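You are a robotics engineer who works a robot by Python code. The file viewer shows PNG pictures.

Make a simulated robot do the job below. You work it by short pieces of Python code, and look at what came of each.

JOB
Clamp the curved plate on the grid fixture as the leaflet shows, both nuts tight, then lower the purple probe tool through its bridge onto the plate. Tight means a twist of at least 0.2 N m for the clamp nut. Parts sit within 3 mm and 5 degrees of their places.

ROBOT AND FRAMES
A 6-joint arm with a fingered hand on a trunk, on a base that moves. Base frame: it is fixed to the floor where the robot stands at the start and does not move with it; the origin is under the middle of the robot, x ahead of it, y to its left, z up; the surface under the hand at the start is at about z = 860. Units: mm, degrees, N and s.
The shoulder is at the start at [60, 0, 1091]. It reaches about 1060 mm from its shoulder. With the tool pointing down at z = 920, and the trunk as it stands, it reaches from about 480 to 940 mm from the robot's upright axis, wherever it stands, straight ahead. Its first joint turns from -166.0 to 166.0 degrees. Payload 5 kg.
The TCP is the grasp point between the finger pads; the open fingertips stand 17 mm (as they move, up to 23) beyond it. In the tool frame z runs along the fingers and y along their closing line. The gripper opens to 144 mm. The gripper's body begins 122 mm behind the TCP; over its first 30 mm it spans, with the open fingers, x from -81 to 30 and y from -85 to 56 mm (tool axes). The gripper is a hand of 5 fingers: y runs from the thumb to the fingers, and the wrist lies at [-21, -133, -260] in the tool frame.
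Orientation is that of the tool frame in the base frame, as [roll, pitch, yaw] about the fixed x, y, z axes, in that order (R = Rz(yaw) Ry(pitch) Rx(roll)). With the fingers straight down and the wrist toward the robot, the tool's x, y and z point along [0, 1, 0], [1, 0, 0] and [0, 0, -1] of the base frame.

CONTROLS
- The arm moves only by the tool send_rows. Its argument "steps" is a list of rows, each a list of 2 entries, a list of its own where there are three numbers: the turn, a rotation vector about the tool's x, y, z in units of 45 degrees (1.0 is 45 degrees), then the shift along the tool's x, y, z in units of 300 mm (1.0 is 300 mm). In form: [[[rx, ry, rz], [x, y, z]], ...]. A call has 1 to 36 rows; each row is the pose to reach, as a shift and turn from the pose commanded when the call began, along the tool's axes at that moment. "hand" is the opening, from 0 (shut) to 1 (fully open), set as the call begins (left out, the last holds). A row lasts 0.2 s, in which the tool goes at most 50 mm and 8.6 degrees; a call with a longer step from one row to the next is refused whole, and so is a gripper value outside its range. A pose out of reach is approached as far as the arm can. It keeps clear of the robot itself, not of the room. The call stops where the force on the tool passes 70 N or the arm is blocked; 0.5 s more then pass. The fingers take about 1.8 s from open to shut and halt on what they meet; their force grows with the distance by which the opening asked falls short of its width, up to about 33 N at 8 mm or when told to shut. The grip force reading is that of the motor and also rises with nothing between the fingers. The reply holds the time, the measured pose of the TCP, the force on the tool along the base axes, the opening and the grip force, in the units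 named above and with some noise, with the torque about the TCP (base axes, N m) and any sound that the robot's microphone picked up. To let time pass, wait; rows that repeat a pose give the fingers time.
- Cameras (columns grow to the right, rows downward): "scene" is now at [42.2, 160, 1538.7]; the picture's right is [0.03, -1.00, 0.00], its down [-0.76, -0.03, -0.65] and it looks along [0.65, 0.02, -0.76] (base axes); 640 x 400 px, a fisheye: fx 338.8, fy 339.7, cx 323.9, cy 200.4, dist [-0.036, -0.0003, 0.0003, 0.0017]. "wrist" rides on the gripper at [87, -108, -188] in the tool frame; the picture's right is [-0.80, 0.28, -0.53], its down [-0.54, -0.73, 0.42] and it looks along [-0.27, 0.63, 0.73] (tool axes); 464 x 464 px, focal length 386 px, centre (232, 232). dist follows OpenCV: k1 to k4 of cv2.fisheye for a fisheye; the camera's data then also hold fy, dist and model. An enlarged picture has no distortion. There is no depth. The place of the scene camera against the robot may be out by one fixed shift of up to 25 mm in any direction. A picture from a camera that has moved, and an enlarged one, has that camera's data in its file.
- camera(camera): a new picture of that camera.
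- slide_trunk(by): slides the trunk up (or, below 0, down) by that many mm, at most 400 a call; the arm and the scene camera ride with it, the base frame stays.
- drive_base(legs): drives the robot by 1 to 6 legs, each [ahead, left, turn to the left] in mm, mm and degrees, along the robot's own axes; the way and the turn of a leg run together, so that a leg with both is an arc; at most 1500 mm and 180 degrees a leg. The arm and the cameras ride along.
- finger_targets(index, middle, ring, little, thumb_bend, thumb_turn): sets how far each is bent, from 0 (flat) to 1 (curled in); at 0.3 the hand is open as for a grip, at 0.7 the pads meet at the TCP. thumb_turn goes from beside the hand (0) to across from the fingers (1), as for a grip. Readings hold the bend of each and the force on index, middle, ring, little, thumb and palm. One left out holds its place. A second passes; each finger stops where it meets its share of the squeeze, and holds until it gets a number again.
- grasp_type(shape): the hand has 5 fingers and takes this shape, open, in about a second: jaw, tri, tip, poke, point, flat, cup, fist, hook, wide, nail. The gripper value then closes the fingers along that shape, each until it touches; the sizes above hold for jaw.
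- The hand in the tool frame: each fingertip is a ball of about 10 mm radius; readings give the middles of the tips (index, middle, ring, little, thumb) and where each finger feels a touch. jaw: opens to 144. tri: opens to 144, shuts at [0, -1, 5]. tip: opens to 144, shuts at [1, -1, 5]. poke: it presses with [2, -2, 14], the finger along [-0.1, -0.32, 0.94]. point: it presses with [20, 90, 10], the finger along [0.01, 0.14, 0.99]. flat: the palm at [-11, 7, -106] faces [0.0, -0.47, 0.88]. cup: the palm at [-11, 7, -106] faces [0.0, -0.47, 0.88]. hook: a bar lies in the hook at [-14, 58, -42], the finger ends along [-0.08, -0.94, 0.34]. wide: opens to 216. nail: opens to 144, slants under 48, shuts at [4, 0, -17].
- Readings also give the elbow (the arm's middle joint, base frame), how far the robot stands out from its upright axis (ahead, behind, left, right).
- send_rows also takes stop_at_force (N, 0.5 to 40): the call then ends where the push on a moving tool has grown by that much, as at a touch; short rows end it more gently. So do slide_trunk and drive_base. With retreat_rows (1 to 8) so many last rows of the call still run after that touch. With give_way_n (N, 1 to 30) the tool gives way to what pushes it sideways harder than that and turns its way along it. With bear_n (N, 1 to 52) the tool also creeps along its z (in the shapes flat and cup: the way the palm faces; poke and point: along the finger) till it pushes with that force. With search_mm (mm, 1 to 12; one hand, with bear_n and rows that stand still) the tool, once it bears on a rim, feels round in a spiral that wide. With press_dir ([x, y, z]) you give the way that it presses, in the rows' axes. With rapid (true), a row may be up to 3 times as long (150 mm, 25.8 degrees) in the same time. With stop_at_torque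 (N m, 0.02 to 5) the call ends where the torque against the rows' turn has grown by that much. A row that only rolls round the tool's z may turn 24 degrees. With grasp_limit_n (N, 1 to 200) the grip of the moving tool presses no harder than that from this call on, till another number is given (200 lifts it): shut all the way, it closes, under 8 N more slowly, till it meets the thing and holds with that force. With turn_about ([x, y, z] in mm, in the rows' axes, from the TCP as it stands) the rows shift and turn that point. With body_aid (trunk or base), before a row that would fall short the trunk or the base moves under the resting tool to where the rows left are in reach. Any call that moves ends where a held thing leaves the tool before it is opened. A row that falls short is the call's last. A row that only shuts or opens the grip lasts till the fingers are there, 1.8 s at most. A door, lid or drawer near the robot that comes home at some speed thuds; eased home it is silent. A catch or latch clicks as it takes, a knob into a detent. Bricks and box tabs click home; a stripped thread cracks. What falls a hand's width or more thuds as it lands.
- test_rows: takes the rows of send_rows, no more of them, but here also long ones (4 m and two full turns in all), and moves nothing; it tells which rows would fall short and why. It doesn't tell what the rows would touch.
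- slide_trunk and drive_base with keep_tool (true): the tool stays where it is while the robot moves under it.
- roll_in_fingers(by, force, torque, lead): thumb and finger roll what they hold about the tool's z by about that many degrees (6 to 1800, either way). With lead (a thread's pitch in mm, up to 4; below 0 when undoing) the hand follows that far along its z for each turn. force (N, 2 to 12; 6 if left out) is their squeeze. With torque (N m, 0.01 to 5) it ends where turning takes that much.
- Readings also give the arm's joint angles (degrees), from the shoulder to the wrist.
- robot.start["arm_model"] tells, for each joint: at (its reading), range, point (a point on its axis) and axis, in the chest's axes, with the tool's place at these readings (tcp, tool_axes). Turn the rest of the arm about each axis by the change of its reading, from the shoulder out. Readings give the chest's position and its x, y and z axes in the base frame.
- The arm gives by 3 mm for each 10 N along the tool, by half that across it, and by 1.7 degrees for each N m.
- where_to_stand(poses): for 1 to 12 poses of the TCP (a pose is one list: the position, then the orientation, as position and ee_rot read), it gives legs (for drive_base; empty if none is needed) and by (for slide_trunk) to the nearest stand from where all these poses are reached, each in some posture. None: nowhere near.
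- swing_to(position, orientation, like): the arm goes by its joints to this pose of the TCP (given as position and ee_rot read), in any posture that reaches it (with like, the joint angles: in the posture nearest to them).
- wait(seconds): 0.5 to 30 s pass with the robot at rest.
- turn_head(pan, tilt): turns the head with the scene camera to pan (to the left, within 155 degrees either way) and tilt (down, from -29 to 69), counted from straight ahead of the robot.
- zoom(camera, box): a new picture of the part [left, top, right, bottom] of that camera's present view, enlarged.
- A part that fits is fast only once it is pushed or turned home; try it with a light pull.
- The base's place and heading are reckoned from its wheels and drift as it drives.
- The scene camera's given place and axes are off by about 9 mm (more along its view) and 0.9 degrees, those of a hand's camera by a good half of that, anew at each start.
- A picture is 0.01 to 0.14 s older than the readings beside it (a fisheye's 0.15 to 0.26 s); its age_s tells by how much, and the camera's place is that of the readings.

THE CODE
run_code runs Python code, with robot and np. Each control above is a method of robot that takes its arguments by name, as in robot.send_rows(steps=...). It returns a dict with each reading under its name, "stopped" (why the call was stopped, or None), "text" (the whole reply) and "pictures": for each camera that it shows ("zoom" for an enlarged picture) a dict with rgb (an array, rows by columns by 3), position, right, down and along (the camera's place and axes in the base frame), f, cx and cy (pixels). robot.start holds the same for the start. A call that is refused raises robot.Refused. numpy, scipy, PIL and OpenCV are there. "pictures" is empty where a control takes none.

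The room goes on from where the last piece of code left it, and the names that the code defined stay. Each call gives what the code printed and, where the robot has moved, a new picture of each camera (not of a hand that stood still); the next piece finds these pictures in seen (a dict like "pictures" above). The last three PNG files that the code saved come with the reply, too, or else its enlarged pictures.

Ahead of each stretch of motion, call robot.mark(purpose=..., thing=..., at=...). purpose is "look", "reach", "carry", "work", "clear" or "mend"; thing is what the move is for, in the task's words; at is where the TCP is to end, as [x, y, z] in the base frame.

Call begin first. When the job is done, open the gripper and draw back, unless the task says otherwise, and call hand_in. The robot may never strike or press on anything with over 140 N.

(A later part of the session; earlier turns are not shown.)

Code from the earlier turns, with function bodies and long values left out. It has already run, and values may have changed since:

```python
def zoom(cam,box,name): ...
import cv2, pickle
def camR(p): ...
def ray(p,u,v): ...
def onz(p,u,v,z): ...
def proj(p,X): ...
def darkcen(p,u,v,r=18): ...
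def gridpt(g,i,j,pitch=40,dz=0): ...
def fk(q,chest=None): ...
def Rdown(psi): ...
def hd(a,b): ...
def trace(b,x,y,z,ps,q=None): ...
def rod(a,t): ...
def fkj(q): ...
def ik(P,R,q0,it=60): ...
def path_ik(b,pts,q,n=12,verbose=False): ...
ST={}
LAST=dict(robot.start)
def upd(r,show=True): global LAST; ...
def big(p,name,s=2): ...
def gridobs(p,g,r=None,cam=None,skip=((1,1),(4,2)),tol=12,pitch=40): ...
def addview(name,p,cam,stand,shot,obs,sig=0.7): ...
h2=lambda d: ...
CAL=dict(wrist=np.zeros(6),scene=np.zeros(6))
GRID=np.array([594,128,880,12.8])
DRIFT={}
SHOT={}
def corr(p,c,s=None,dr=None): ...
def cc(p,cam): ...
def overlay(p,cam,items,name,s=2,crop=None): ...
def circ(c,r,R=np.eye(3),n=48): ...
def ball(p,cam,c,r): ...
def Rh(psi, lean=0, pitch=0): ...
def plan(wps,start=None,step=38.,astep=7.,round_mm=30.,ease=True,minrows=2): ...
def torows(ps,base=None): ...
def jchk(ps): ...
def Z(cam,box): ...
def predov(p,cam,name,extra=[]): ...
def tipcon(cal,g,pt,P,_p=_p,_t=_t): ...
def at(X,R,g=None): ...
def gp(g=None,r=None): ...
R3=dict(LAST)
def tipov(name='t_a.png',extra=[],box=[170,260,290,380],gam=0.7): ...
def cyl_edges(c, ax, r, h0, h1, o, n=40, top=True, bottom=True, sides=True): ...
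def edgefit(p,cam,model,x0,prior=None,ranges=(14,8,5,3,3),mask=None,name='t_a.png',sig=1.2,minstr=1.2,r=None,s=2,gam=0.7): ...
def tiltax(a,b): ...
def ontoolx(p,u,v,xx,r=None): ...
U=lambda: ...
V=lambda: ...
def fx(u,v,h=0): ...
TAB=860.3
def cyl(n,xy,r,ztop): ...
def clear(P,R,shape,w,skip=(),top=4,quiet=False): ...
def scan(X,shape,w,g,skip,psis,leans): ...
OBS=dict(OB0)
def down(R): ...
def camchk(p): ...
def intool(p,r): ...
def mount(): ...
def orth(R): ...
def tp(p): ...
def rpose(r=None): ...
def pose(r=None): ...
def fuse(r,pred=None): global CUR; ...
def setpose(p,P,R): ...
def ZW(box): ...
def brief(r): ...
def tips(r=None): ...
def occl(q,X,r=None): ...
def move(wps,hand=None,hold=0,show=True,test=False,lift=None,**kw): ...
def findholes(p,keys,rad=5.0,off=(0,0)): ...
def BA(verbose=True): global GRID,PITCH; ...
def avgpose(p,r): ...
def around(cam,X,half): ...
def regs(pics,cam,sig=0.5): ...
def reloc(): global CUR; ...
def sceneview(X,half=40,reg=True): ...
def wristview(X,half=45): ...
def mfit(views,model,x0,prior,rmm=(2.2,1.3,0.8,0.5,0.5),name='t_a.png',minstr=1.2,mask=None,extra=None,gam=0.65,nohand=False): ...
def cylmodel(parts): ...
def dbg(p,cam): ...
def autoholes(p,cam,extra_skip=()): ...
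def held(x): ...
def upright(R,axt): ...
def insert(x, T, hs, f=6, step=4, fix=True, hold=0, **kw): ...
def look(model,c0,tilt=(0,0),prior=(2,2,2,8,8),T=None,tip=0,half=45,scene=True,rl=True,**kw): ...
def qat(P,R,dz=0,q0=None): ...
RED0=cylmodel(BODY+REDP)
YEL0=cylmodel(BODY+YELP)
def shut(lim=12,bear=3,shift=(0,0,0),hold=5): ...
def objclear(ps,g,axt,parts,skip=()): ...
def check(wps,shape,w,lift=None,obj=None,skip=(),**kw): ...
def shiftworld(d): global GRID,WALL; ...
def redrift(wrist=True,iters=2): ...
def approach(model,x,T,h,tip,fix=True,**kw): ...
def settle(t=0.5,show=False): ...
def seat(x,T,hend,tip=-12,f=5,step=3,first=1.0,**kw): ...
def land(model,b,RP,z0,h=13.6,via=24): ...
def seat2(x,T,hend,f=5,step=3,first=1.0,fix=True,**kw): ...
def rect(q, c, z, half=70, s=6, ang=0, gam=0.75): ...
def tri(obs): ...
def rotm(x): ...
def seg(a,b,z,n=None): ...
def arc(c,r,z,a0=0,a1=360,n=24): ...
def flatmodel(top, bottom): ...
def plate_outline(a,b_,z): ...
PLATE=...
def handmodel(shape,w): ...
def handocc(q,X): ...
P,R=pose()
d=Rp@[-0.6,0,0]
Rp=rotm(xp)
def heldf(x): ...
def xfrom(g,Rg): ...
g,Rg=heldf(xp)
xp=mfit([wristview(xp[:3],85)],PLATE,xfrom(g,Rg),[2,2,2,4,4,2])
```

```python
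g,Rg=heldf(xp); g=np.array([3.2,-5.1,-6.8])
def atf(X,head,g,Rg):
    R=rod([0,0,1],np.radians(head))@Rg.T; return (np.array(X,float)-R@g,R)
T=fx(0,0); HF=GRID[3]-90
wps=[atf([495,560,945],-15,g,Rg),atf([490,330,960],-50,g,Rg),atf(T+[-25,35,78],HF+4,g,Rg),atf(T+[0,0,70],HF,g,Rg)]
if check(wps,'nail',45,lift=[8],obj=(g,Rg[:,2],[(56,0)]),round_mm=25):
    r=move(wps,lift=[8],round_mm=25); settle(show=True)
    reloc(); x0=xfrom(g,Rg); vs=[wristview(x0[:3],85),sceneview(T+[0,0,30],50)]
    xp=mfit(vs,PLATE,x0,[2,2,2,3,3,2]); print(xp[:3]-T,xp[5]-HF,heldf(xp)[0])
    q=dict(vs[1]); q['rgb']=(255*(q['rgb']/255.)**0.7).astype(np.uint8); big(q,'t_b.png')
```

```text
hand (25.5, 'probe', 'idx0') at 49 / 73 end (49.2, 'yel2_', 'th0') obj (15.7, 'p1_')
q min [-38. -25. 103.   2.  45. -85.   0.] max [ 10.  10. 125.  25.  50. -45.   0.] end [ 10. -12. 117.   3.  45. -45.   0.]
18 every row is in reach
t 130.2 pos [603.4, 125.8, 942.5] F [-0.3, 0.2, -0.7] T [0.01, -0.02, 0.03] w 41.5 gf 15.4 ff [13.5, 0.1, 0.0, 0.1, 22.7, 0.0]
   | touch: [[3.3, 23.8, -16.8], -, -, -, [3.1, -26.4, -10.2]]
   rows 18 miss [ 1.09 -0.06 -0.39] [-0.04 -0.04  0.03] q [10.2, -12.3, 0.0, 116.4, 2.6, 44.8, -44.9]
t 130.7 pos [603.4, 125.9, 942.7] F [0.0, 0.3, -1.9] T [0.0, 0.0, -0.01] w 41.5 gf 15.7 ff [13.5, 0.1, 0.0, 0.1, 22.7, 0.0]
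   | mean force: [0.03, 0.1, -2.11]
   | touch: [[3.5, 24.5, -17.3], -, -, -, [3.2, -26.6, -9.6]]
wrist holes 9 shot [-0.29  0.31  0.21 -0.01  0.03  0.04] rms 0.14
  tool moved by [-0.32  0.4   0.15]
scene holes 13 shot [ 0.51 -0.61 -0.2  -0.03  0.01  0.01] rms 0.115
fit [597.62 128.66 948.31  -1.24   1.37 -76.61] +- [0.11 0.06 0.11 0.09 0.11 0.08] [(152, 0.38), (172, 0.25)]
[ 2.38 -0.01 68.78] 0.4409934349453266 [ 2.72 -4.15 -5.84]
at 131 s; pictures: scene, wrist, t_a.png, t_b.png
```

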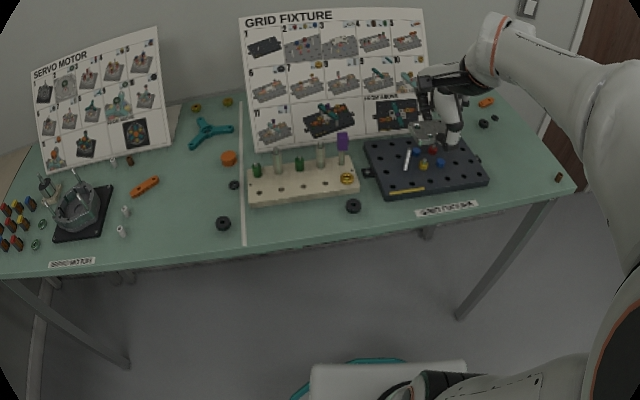

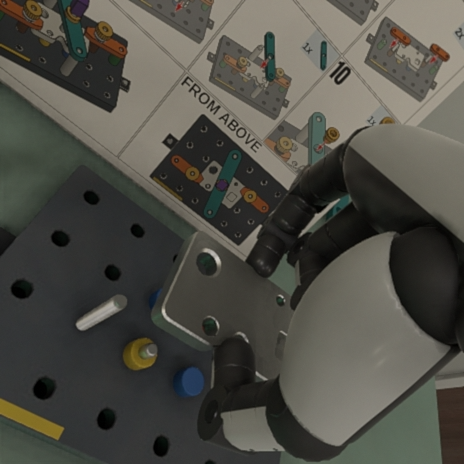

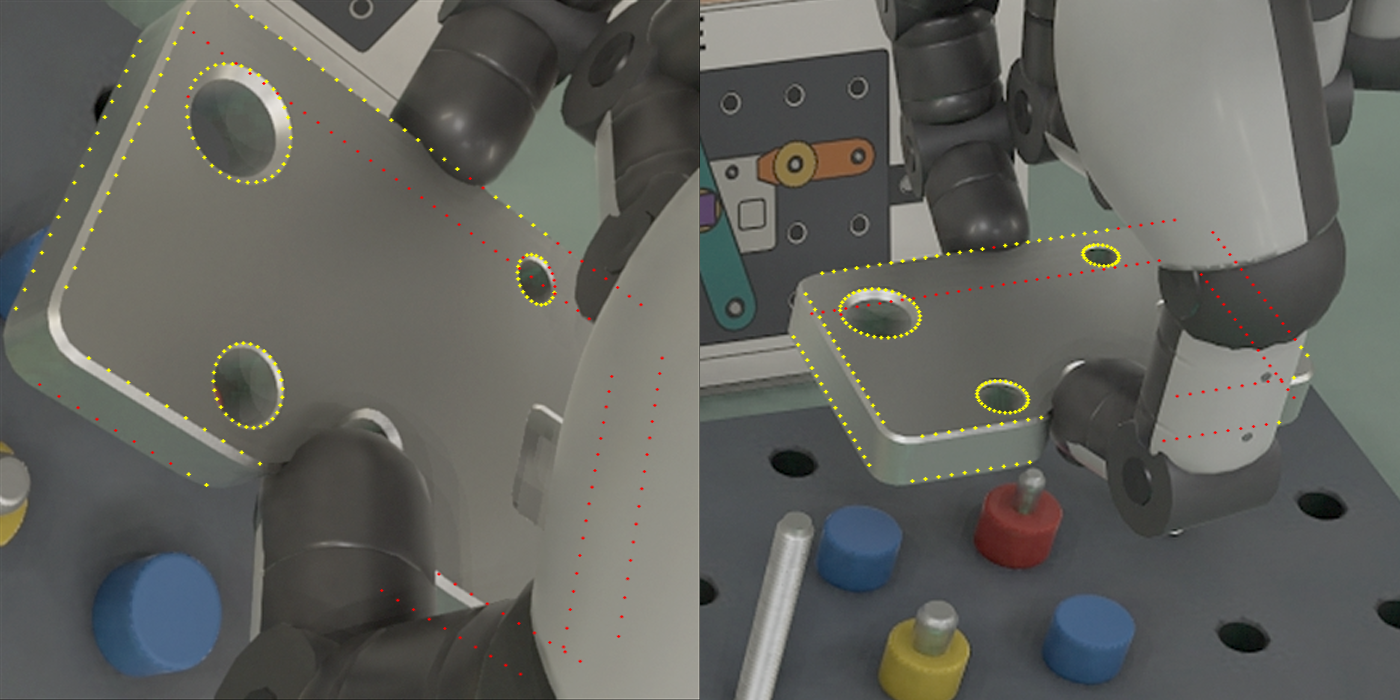

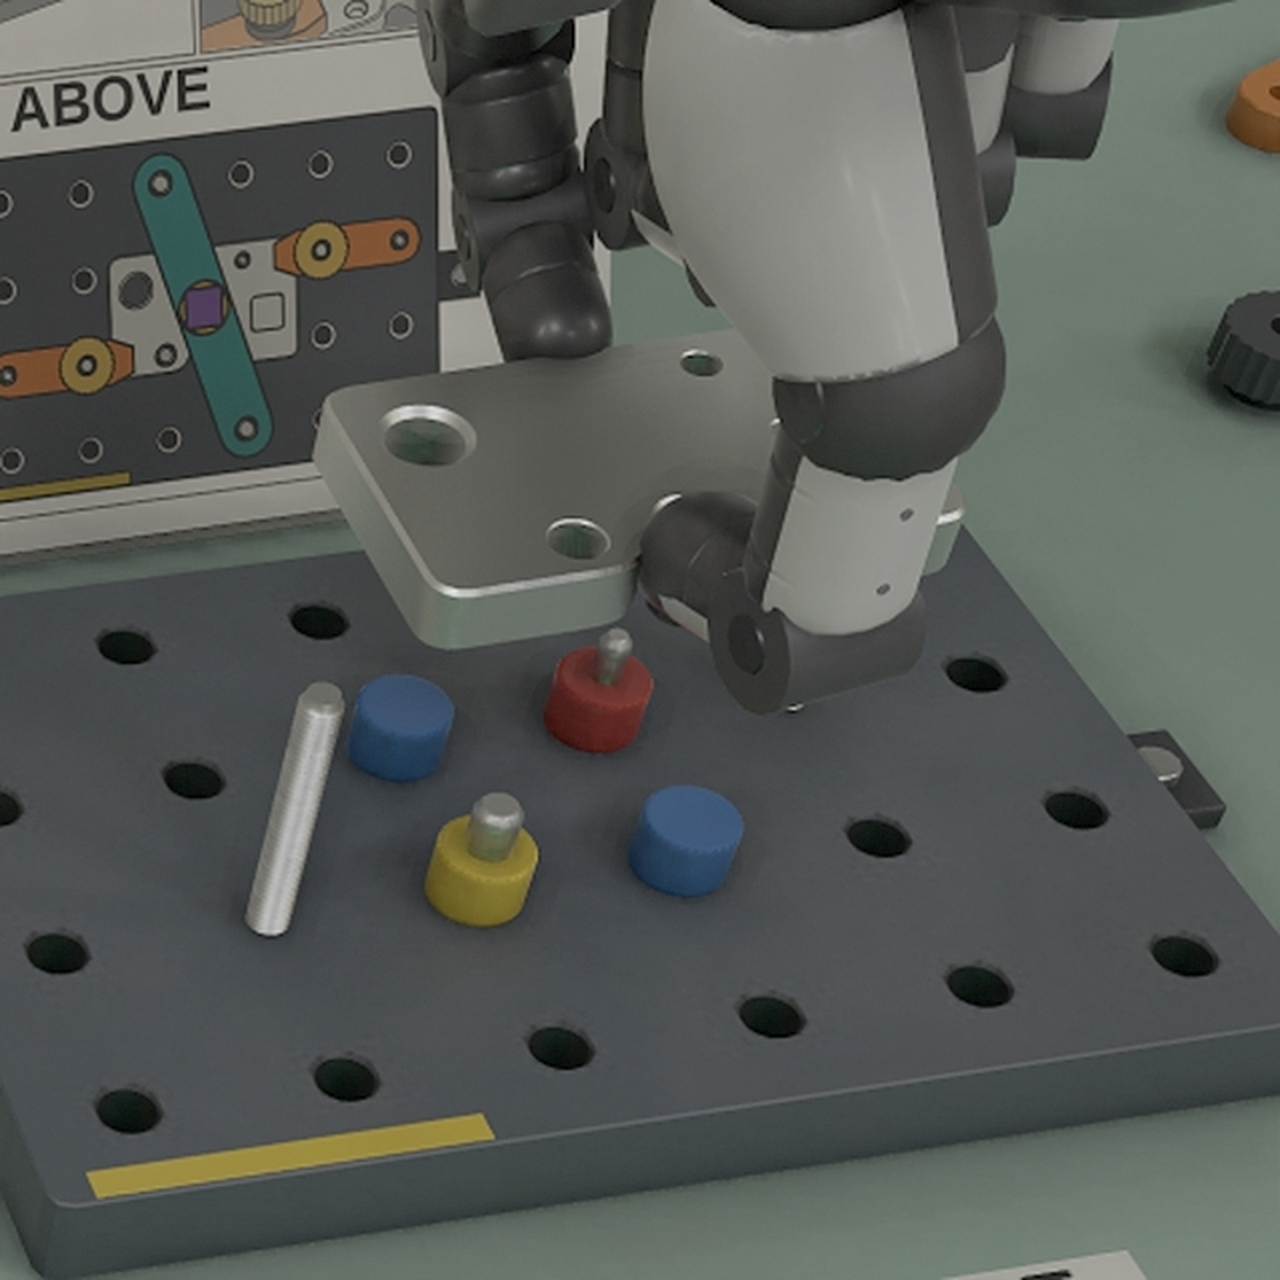

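```python
q=sceneview(fx(0,0,8),40)
xr=mfit([q],RED0,np.r_[fx(20,20,.3),0,0],[.3,.3,.4,3,3],name='t_b.png',nohand=True); print('red top',xr[:3]+21.5*tiltax(*xr[3:5])-fx(20,20))
xy=mfit([q,wristview(fx(-20,-20,10))],YEL0,np.r_[fx(-20,-20,.3),0,0],[.3,.3,.4,3,3],name=None); print('yel top',xy[:3]+21.5*tiltax(*xy[3:5])-fx(-20,-20))
g,Rg=heldf(xp)
clear(*atf(T+[0,0,12.3],HF,g,Rg),'nail',45,skip=('red2','yel2','blueA','blueB'))
r=move([atf(T+[0,0,60],HF,g,Rg),atf(T+[0,0,25.5],HF,g,Rg)],step=12,round_mm=4); settle()
def lookf(model,g,Rg,T,HF,half=85,prior=(2,2,2,3,3,2),**kw):
    reloc(); x0=xfrom(g,Rg); vs=[wristview(x0[:3],half),sceneview(x0[:3],max(40,half*0.55))]
    x=mfit(vs,model,x0,prior,**kw); print('  off',x[:3]-T,'tilt',x[3:5],'head',round((x[5]-HF+180)%360-180,2),'in tool',heldf(x)[0]); return x
xp=lookf(PLATE,g,Rg,T,HF)
```

```text
scene holes 8 shot [ 0.4  -0.49  0.08 -0.04  0.03  0.01] rms 0.135
fit [619.49 113.88 880.34  -2.46   0.39] +- [0.24 0.12 0.22 0.54 0.35] [(137, 0.25)]
red top [-0.64  0.36 22.29]
fit [570.92 143.78 880.47  -0.3    0.26] +- [0.06 0.04 0.1  0.15 0.13] [(133, 0.48), (139, 0.75)]
yel top [-0.45  0.19 22.43]
[(7.0, 'studR', 'lit1'), (44.6, 'studL', 'th0'), (70.2, 'leaf_grid', 'idx0'), (141.8, 'probe', 'palm0')]
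t 132.2 pos [599.6, 127.2, 898.7] F [0.4, 0.9, -1.7] T [-0.06, -0.01, 0.01] w 41.5 gf 16.3 ff [13.5, 0.0, 0.1, 0.1, 22.8, 0.0]
   | touch: [[3.0, 24.5, -16.6], -, -, -, [2.2, -26.1, -10.1]]
   rows 6 miss [-0.21  0.41 -0.4 ] [ 0.   -0.08 -0.04] q [10.9, -10.4, 0.0, 120.5, 7.6, 39.6, -46.5]
wrist holes 11 shot [ 0.05 -0.13 -0.22 -0.06 -0.01  0.05] rms 0.165
  tool moved by [ 0.16 -0.2  -0.1 ]
scene holes 10 shot [ 0.07 -0.45  0.01 -0.04  0.01 -0.  ] rms 0.14
fit [594.62 129.18 904.62  -0.52   0.66 -78.  ] +- [0.13 0.07 0.13 0.1  0.12 0.1 ] [(139, 0.67), (155, 0.37)]
  off [-0.61  0.51 25.09] tilt [-0.52  0.66] head -0.95 in tool [ 2.81 -4.47 -6.11]
at 133 s; pictures: scene, wrist, t_b.png, t_a.png
```

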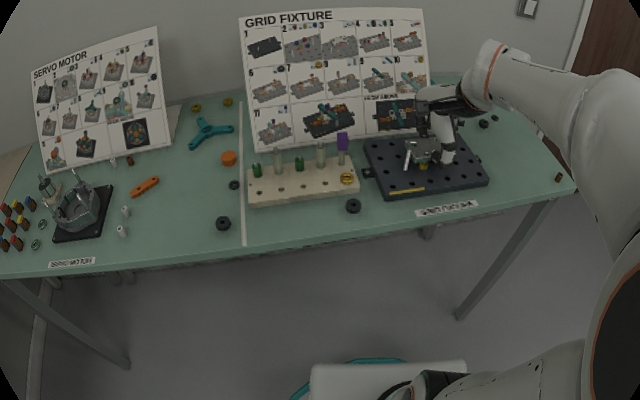

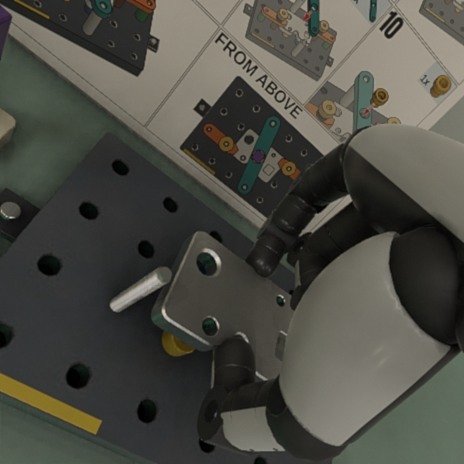

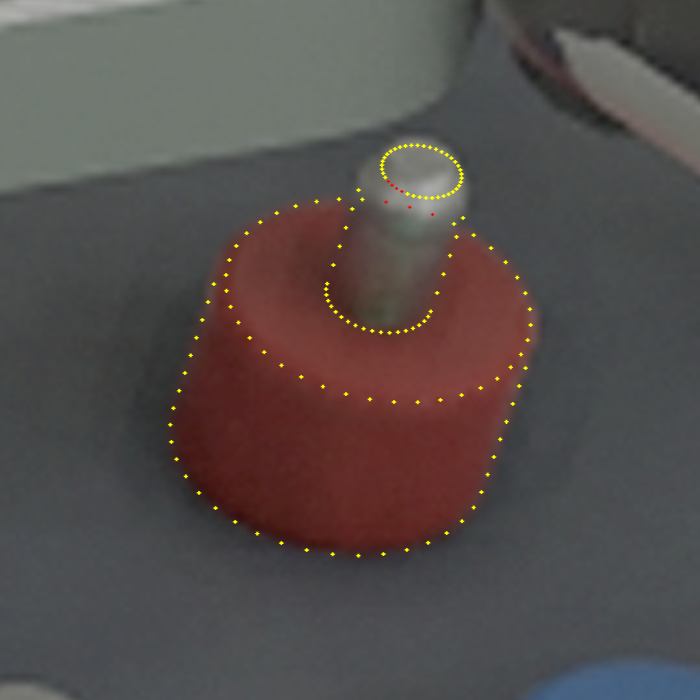

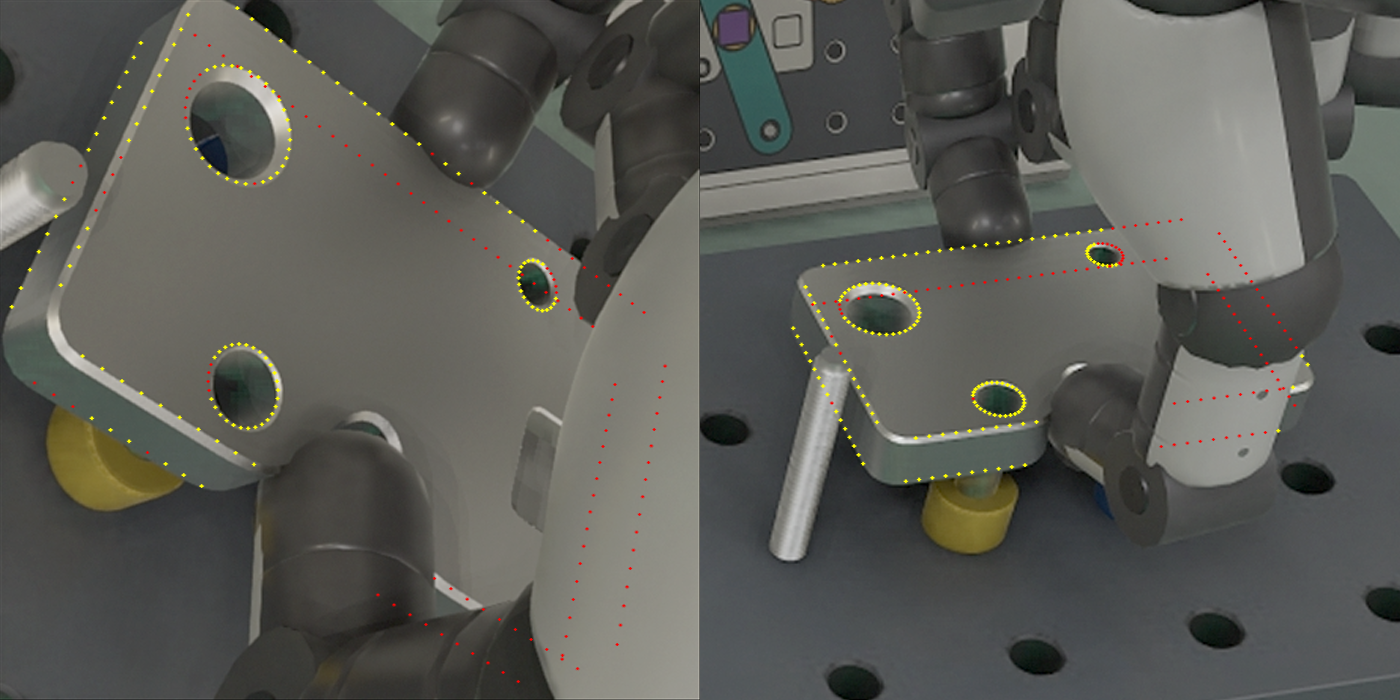

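```python
x0=xfrom(g,Rg); print(x0[:3]-T,x0[3:5],x0[5]-HF)
P,R=pose(); d=T+[-0.45,0.25,0]-x0[:3]; d[2]=0
r=move([(P+d+[0,0,-1.5],R),(P+d+[0,0,T[2]+12.0-x0[2]],R)],step=3,round_mm=0.4,stop_at_force=6); settle(show=True)
xp=lookf(PLATE,g,Rg,T,HF,rmm=(1.3,.8,.5,.4))
```

```text
[-0.26  0.47 24.83] [-0.14  0.05] -0.00986558154950501
t 134.4 pos [599.0, 125.9, 887.0] F [1.1, 0.7, 0.6] T [0.03, -0.04, 0.02] w 41.4 gf 15.8 ff [12.9, 0.0, 0.0, 0.0, 21.9, 0.0]
   | touch: [[0.8, 24.0, -16.1], -, -, -, [2.5, -25.7, -10.8]]
   rows 7 miss [-0.29 -0.37  0.49] [ 0.04 -0.06  0.02] q [11.0, -9.9, 0.0, 121.8, 9.3, 37.6, -47.4]
t 134.9 pos [599.1, 126.0, 886.9] F [-0.1, 0.1, 0.4] T [0.06, -0.07, 0.0] w 41.4 gf 16.3 ff [12.5, 0.0, 0.0, 0.1, 22.7, 0.1]
   | mean force: [0.99, 0.68, 0.99]
   | touch: [[2.3, 24.2, -16.3], -, -, -, [3.2, -26.4, -10.8]]
wrist holes 10 shot [ 0.38  0.23  0.03 -0.02 -0.02  0.  ] rms 0.17
  tool moved by [0.43 0.16 0.1 ]
scene holes 10 shot [ 0.49 -0.56 -0.22 -0.04  0.02  0.01] rms 0.16
fit [595.16 128.57 892.31  -1.5   -0.65 -76.85] +- [0.12 0.07 0.13 0.11 0.13 0.09] [(145, 0.46), (146, 0.47)]
  off [-0.07 -0.11 12.78] tilt [-1.5  -0.65] head 0.2 in tool [ 2.64 -3.81 -5.83]
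at 135 s; pictures: scene, wrist, t_a.png
```

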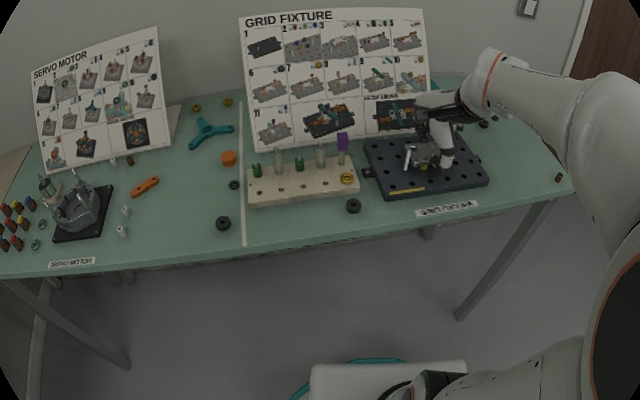

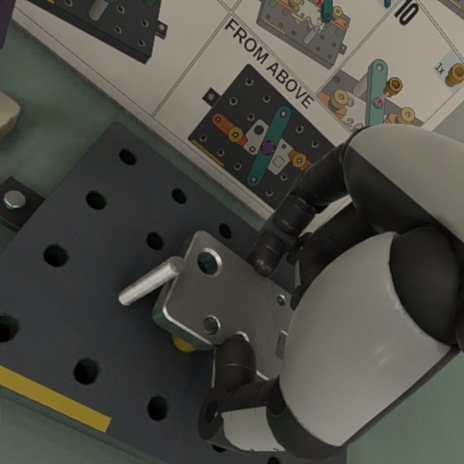

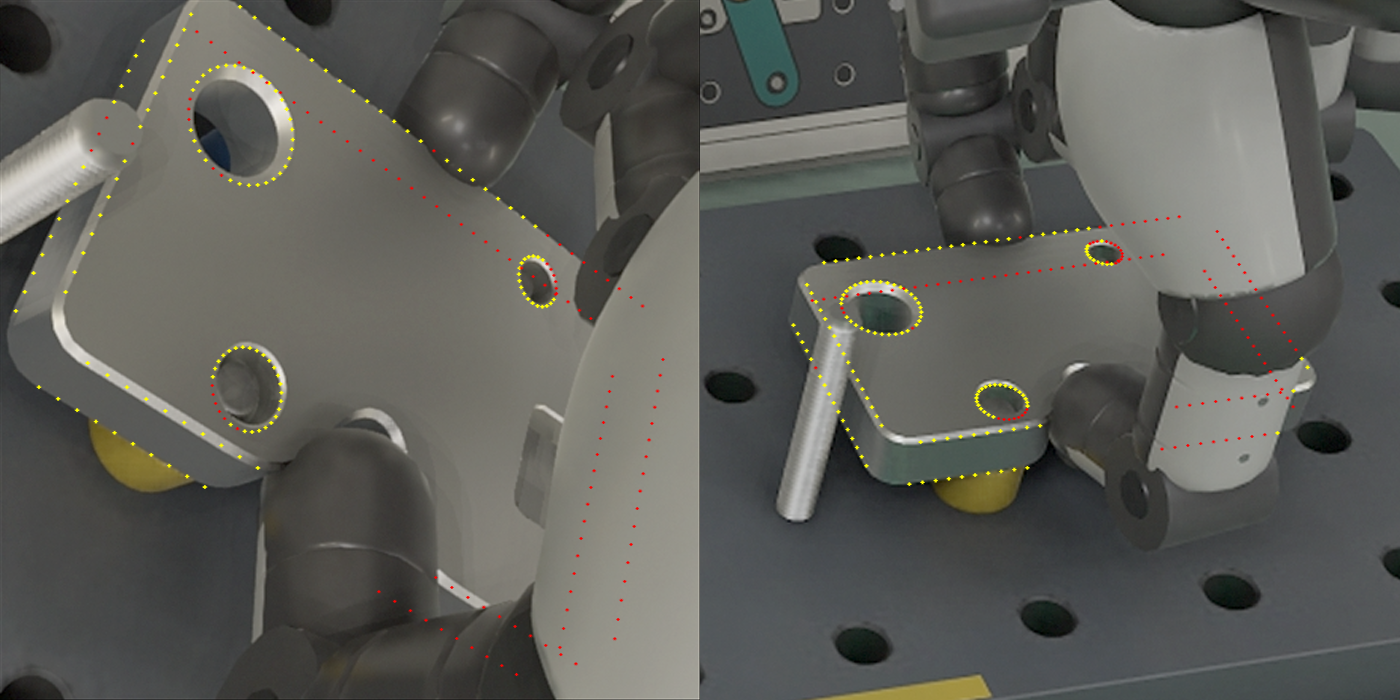

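```python
def vw(p,cam,shot=None,r=None,dr=None):
    q=corr(avgpose(p,r) if r is not None else p,CAL[cam],SHOT.get(shot),dr); q['cam']=cam; return q
qs1=vw(ST['s1_slL'],'scene','s1'); qs0=vw(ST['s0_clL'],'scene','s0',dr=DRIFT[0]); qw=vw(ST['w3_plate'],'wrist','w3',R3)
top=tri([(qs0,202,108),(qw,697/2,217/2)]); print('sleeveL top',top,' white',tri([(qs0,59,113),(qw,693/2,81/2)]))
def tube(ro,ri,h):
    m=cylmodel([(ro,0.2,h-0.3,0,1,1),(ro-0.2,h-.1,h,1,0,0)]); 
    def mm(x,o):
        X,T_=m(x,o); Xi,Ti=cyl_edges(x[:3],tiltax(x[3],x[4]),ri,h-.1,h,o,n=24,bottom=False,sides=False); return np.r_[X,Xi],np.r_[T_,Ti]
    mm.vis=m.vis; return mm
def free(x,o): return tube(x[5],x[6],x[7])(x[:5],o)
def fitdims(views,fn,x0,prior,**kw):
    # keep the number of samples fixed while the sizes vary
    return mfit(views,fn,x0,prior,nohand=True,**kw)
def tube_n(x,o):
    c=x[:3]; ax=np.array([0,0,1.]); ro,ri,h=x[3:6]
    A=cyl_edges(c,ax,ro,0.2,0.3,o,top=False,sides=False); B=cyl_edges(c,ax,ro,h-.1,h,o,bottom=False,sides=False); C=cyl_edges(c,ax,ri,h-.1,h,o,n=24,bottom=False,sides=False)
    D=cyl_edges(c,ax,ro,0,12,o,top=False,bottom=False); Dx=D[0].copy(); Dx[:,2]=c[2]+(Dx[:,2]-c[2])*h/12
    return np.r_[A[0],B[0],C[0],Dx],np.r_[A[1],B[1],C[1],D[1]]
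xs=fitdims([qs0,qw],tube_n,[top[0],top[1],TAB,7,4.5,20],[2,2,1,.5,.5,2],name='t_a.png'); SL1=xs[:3]
qr0=vw(ST['w0_slR'],'wrist','w0',robot.start,DRIFT[0]); qr1=sceneview(np.array([580,-228,870.]),30,reg=False); qr2=vw(ST['s1_slR'],'scene','s1')
c=onz(qr0,304,354,TAB+xs[5]); print(c)
xs=fitdims([qr0,qr2],tube_n,[c[0],c[1],TAB,*xs[3:]],[2,2,1,.3,.3,1],name='t_b.png',rmm=(3,2,1.3,.8,.5)); SL2=xs[:3]
```

```text
sleeveL top [593.74 810.4  881.23]  white [589.22 861.08 881.16]
fit [593.34 810.81 859.59   7.88   4.23  21.38] +- [0.16 0.2  0.19 0.05 0.08 0.12] [(99, 0.23), (100, 0.25)]
[ 574.8  -222.11  881.68]
fit [ 574.27 -220.48  862.11    7.89    4.26   21.07] +- [0.1  0.21 0.26 0.03 0.05 0.11] [(100, 0.16), (99, 0.24)]
at 135 s; pictures: t_a.png, t_b.png
```

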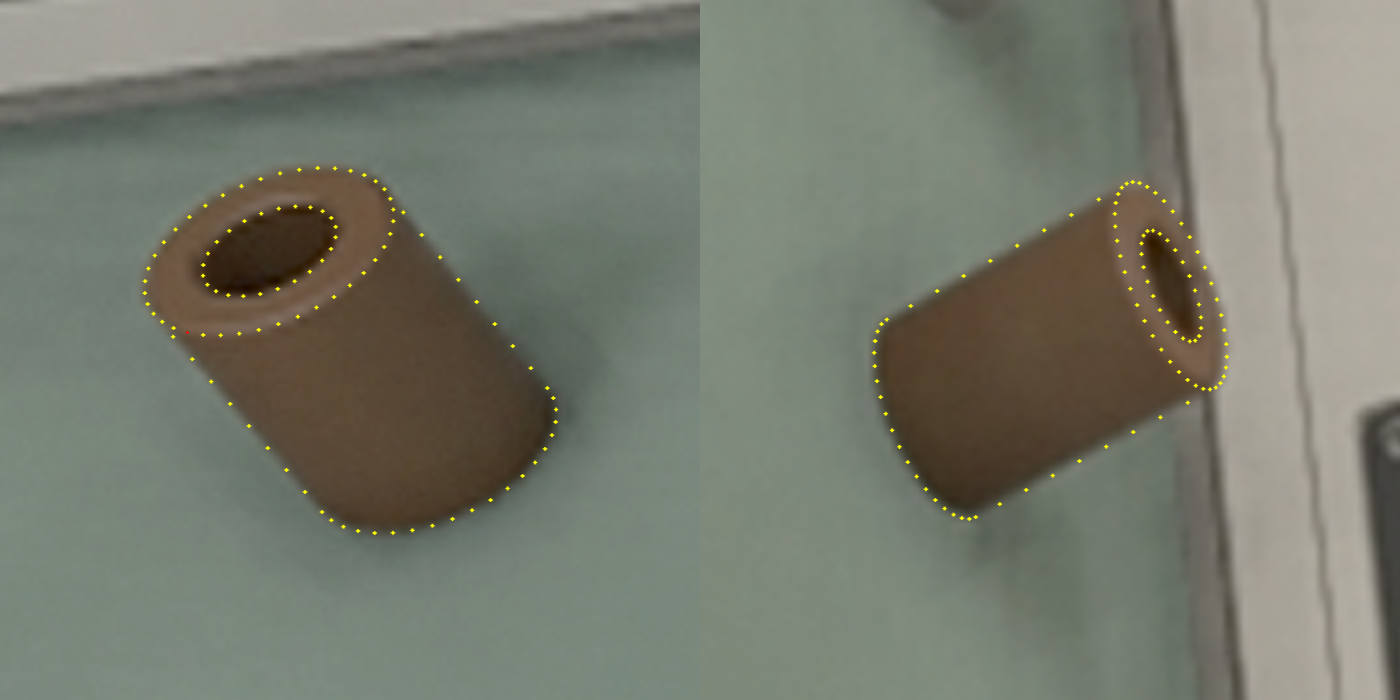

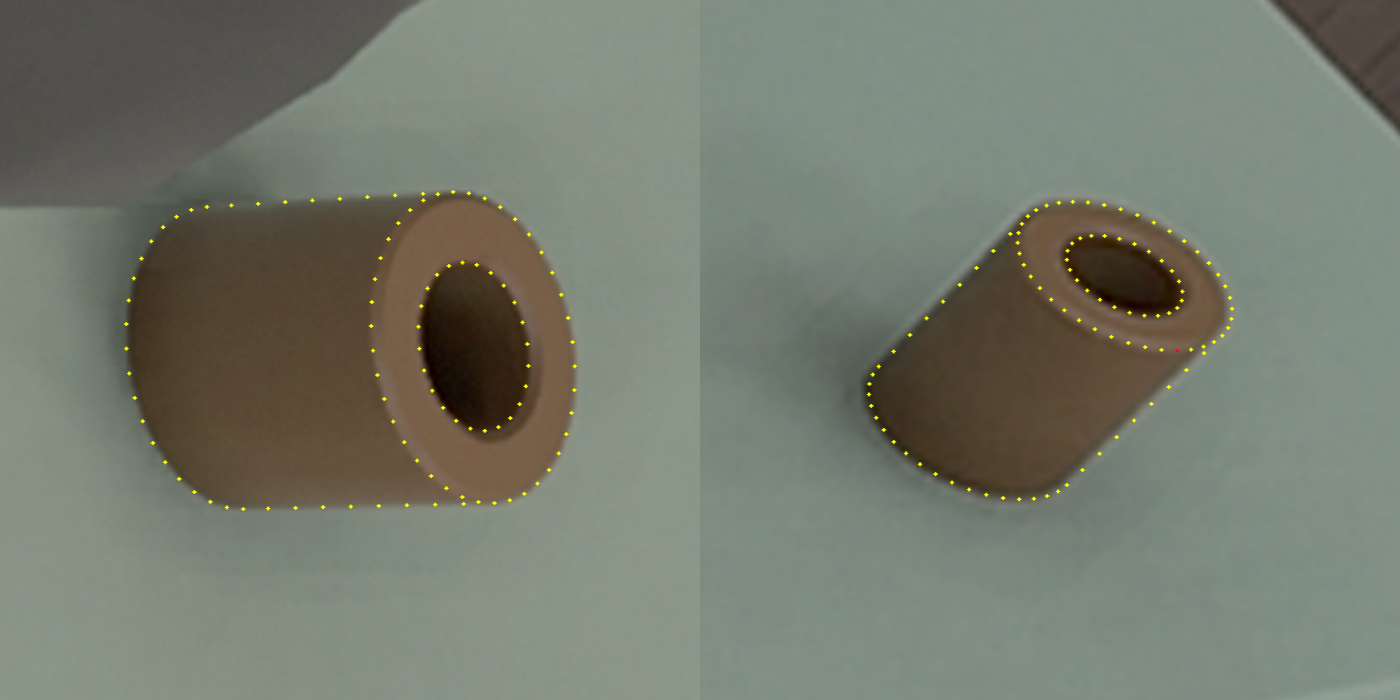

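```python
for k in ('red2','red2_','yel2','yel2_','blueA','blueB'): OBS.pop(k)
for i,u in enumerate((-42,-28,-14,0,14,28,42)):
    for j,v in enumerate((-23,-8,8,23)): cyl('plate'+'_'*(1+i*4+j),fx(u,v),6.5,GRID[2]+24.8)
cyl('white1',(589,861),7,TAB+22); cyl('slL',SL1,8,TAB+22); cyl('slR',SL2,8,TAB+22)
robot.mark(purpose='clear',thing='curved plate',at=[599,126,945])
r=move([],lift=[0,2.5,8,22,42,58],hand=0.39)
robot.mark(purpose='reach',thing='brown sleeve',at=[574,-221,882])
r=upd(robot.grasp_type(shape='tip')); fuse(r,pose())
GT=np.array([0.5,-1.3,4.8]); G=GT.copy(); RP=Rh(0,0,0); b=np.r_[SL2[:2],TAB]
wps=[(pose()[0]+[-5,-40,25],None),at(b+[0,30,85],RP),at(b+[0,0,44],RP)]
if check(wps,'tip',60,round_mm=25):
    r=move(wps,round_mm=25,hand=0.21); settle(show=True); print(LAST['fingertips'])
    SLV=tube(7.95,4.26,21.5)
    x=look(SLV,b,prior=(2,2,.4,.5,.5),rl=False,scene=False,rmm=(3,2,1.3,.8,.5))
    q=sceneview(fx(0,0,15),36); xp=mfit([q],PLATE,np.r_[fx(0,0,12.6),0,0,HF],[.5,.5,1,1,1,1],name='t_b.png',rmm=(1,.8,.5)); print(xp[:3]-fx(0,0),xp[5]-HF)
```

```text
t 137.4 pos [599.9, 125.8, 943.7] F [0.0, -0.4, -2.0] T [0.0, 0.01, -0.02] w 56.0 gf 0.0 ff [0.1, 0.0, 0.0, 0.0, 0.1, 0.0]
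   rows 6 miss [ 0.14 -0.25 -0.55] [ 0.02 -0.01  0.01] q [11.1, -11.9, 0.0, 115.5, 3.3, 47.0, -45.8]
t 138.3 pos [599.8, 125.8, 943.3] F [-0.5, -1.0, 0.3] T [0.0, -0.01, -0.02] w 129.7 gf 0.0 ff [0.0, 0.0, 0.0, 0.1, 0.1, 0.1]
hand (17.7, 'studR', 'idx0') at 8 / 50 end (26.7, 'slR', 'th0') obj None
q min [ 13. -12.  90.   4.  49. -83.   0.] max [ 50.  15. 114.  17.  66. -48.   0.] end [ 50.  15.  90.  17.  64. -83.   0.]
13 every row is in reach
t 142.2 pos [575.9, -220.9, 910.3] F [0.1, 0.2, -0.3] T [-0.02, 0.0, -0.04] w 29.9 gf 0.0 ff [0.0, 0.0, 0.0, 0.1, 0.1, 0.0]
   rows 13 miss [0.16 0.04 0.6 ] [0.05 0.1  0.  ] q [50.1, 15.5, 0.0, 89.4, 16.9, 64.2, -82.8]
t 142.7 pos [575.9, -221.0, 910.3] F [0.0, 0.4, 0.1] T [0.03, 0.01, -0.02] w 29.9 gf 0.0 ff [0.0, 0.0, 0.0, 0.0, 0.0, 0.1]
   | mean force: [0.27, -0.14, -0.01]
[[-0.4, 23.7, 4.5], [-11.6, -4.7, -66.7], [-34.9, -10.6, -79.0], [-50.9, -11.4, -88.3], [-0.2, -26.8, 3.6]]
fit [ 573.9  -222.26  861.     -0.67    0.7 ] +- [0.15 0.12 0.31 0.17 0.16] [(85, 0.47)]
scene holes 5 shot [ 0.1  -0.53  0.03 -0.04  0.02  0.01] rms 0.16
fit [594.88 128.42 892.57  -1.3    0.08 -77.31] +- [0.4  0.15 0.33 0.12 0.11 0.12] [(196, 0.36)]
[-0.35 -0.26 13.04] -0.2613958972715409
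at 143 s; pictures: scene, wrist, t_a.png, t_b.png
```

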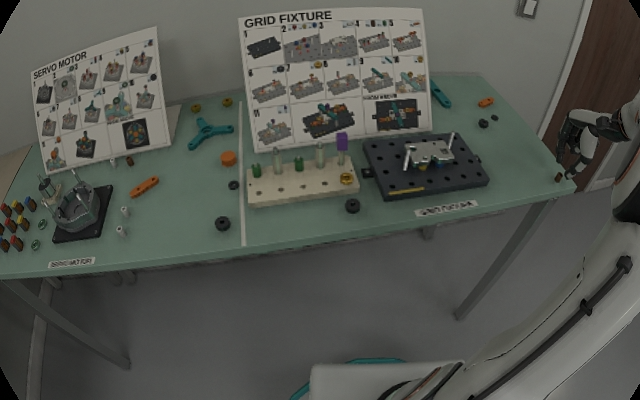

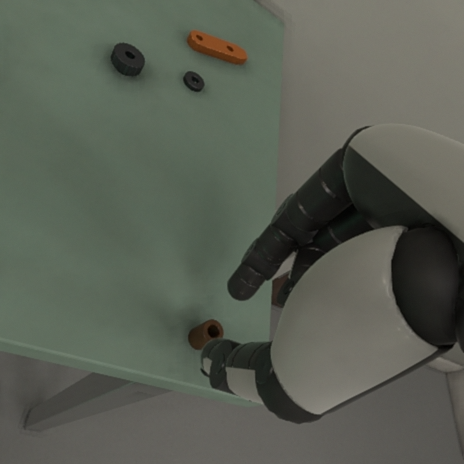

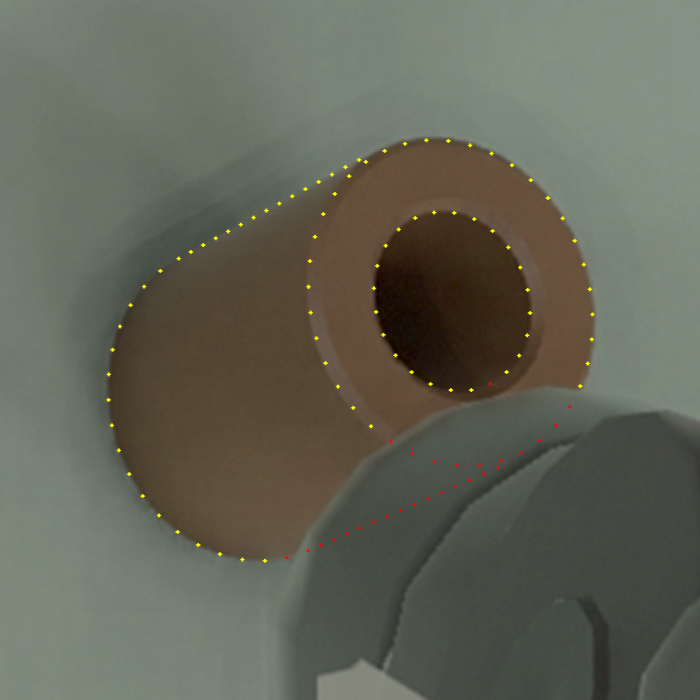

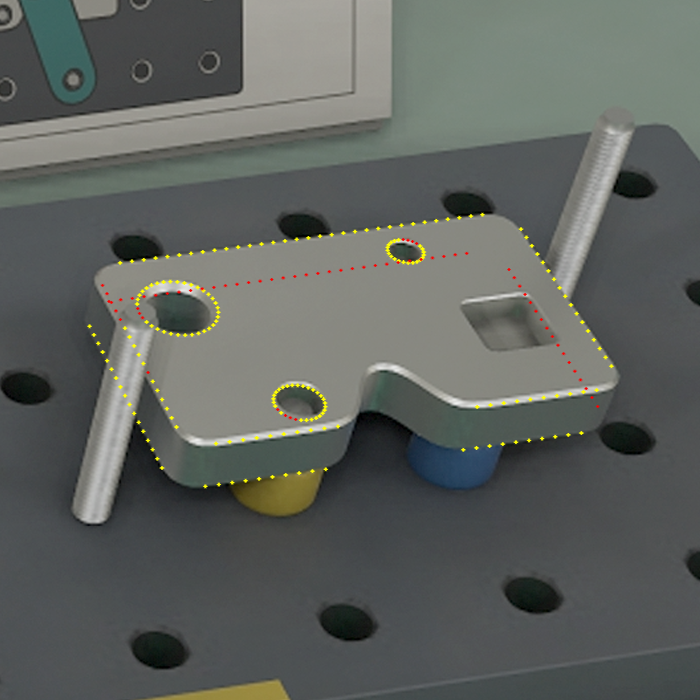

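```python
ST['w5_right']=wristview(np.array([840,-125,865.]),75)
b=np.r_[x[:2],TAB]
r=move([at(b+[0,0,34],RP),at(b+[0,0,16.0],RP)],step=8,round_mm=3); settle()
x=look(SLV,b,prior=(2,2,.4,.5,.5),rl=False,scene=False,name=None); d=x[:3]-gp(); print('obj-G',d)
r=shut(lim=7,bear=0,shift=(d[0],d[1],0),hold=5); print(LAST['fingertips'])
x=look(SLV,x[:3],prior=(2,2,.6,5,5),rl=False,scene=False); print(held(x))
```

```text
t 144.2 pos [576.7, -222.7, 880.2] F [0.5, -0.4, -0.1] T [0.02, 0.03, 0.0] w 29.9 gf 0.0 ff [0.1, 0.0, 0.0, 0.1, 0.0, 0.0]
   rows 6 miss [ 0.75  0.03 -0.45] [0.05 0.1  0.  ] q [50.3, 16.5, 0.0, 92.3, 19.7, 60.6, -84.5]
fit [ 575.36 -222.95  860.71   -1.08    0.66] +- [0.14 0.11 0.25 0.15 0.14] [(110, 0.52)]
obj-G [  0.4   -0.69 -14.97]
t 147.0 pos [575.9, -223.1, 879.9] F [0.3, 0.5, -0.9] T [-0.01, -0.01, 0.01] w 14.5 gf 7.3 ff [5.6, 0.0, 0.0, 0.1, 5.8, 0.0]
   | mean force: [0.02, 0.16, -0.08]
   | touch: [[1.9, 9.1, 4.8], -, -, -, [0.4, -6.8, 3.7]]
   rows 6 miss [-0.39  0.18 -0.29] [0.01 0.02 0.  ] q [50.3, 16.6, 0.0, 92.1, 19.7, 60.6, -84.5]
[[0.7, 16.2, 5.2], [-12.1, -3.8, -82.9], [-34.5, -8.4, -92.3], [-52.6, -8.3, -99.3], [0.1, -15.7, 4.4]]
fit [ 576.6  -222.14  861.18    0.56    0.64] +- [0.23 0.15 0.36 0.24 0.16] [(76, 0.29)]
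(array([ 1.11,  0.37, 19.01]), array([ 0.01,  0.01, -1.  ]))
at 147 s; pictures: scene, wrist, t_a.png
```

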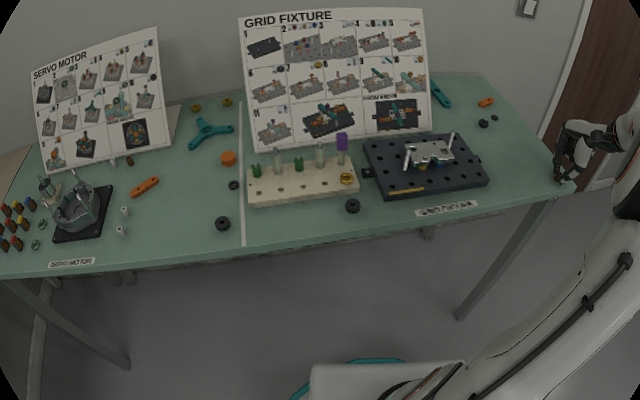

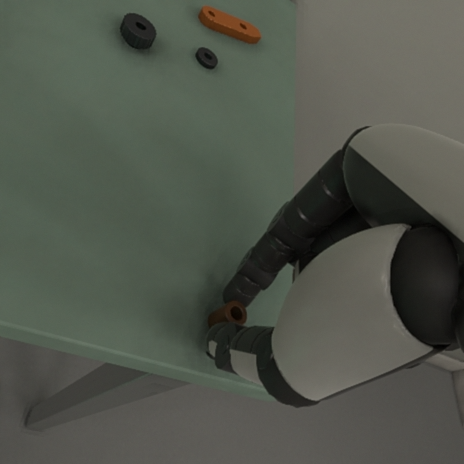

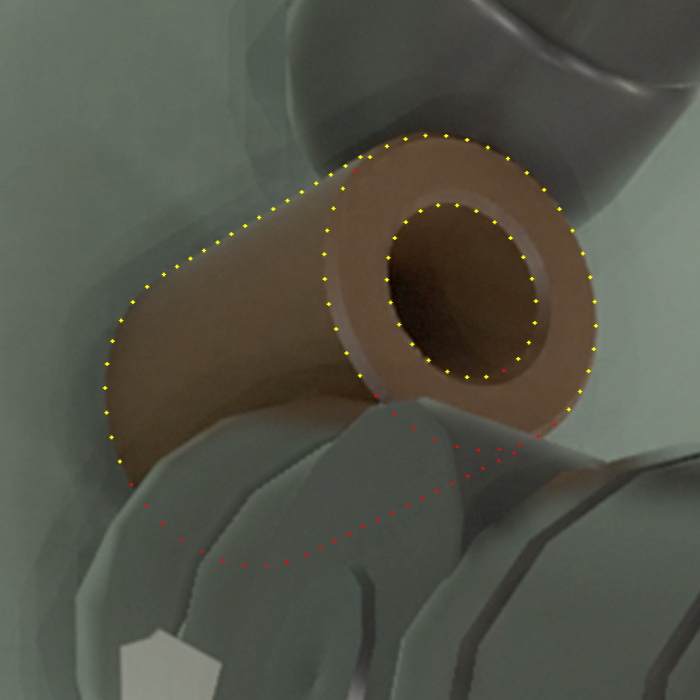

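```python
OBS.pop('slR'); g,axt=held(x); T=fx(60,20); RT=upright(Rh(23,0,0),axt)
robot.mark(purpose='carry',thing='brown sleeve',at=[628,76,900])
wps=[at([590,-170,935],Rh(4,0,0),g),at(T+[-3,-25,78],RT,g),at(T+[0,0,70],RT,g),at(T+[0,0,59],RT,g)]
if check(wps,'tip',16,lift=[3,10],obj=(g,axt,[(8,0)]),round_mm=12):
    r=move(wps,lift=[3,10],round_mm=12,grasp_limit_n=9); settle(show=True)
    P,R=pose(); x=look(SLV,P+R@g,T=T)
    STUD=cylmodel([(3.95,26,53,0,0,1),(3.3,54.2,54.3,1,0,0)])
    xs=mfit([wristview(T+[0,0,42]),sceneview(T+[0,0,42])],STUD,np.r_[T,0,0],[1,1,1.5,.01,.01],name='t_b.png',rmm=(1.3,.8,.5)); print(xs[:3]-T)
```

```text
hand (12.1, 'studR', 'idx0') at 47 / 48 end (12.1, 'studR', 'idx0') obj (4.5, 'studR')
q min [ 22.  -0.  90.  14.  61. -84.   0.] max [ 50.  16. 102.  19.  69. -76.   0.] end [ 22.  -0. 102.  15.  65. -76.   0.]
14 every row is in reach
t 150.9 pos [626.3, 74.1, 956.4] F [-0.4, 1.3, -0.7] T [0.01, -0.02, 0.01] w 12.4 gf 8.8 ff [8.5, 0.0, 0.0, 0.0, 8.6, 0.1]
   | touch: [[1.8, 8.2, 5.3], -, -, -, [0.0, -7.4, 3.4]]
   rows 14 miss [-0.97  0.43 -0.56] [-0.05 -0.03  0.1 ] q [22.7, -0.3, 0.0, 102.1, 15.1, 64.7, -76.9]
t 151.4 pos [626.3, 74.1, 956.4] F [-0.3, -0.6, 0.1] T [-0.01, 0.0, 0.02] w 12.4 gf 8.9 ff [8.5, 0.1, 0.0, 0.0, 8.4, 0.0]
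   | mean force: [0.49, -0.21, -0.52]
   | touch: [[0.9, 8.5, 5.3], -, -, -, [-0.2, -7.0, 3.7]]
wrist holes 11 shot [-0.4  -0.36  0.48 -0.05  0.    0.06] rms 0.13
  tool moved by [-0.38 -0.38  0.49]
scene holes 2 shot [ 0.02 -0.09  0.06 -0.03 -0.01 -0.01] rms 0.08
fit [627.03  74.47 936.65   0.36   0.41] +- [0.11 0.04 0.1  0.22 0.15] [(74, 0.46), (79, 0.23)]
  ref-T [-1.14 -0.22 57.12] tip-T [-1.14 -0.22 57.12] in tool [ 0.43  0.84 20.53]
scene holes 3 shot [ 0.06 -0.13  0.08 -0.04 -0.   -0.  ] rms 0.105
fit [629.33  74.48 877.64   0.     0.  ] +- [0.26 0.08 0.21 0.01 0.01] [(21, 0.34), (64, 0.26)]
[ 1.16 -0.2  -1.89]
at 151 s; pictures: scene, wrist, t_a.png, t_b.png
```

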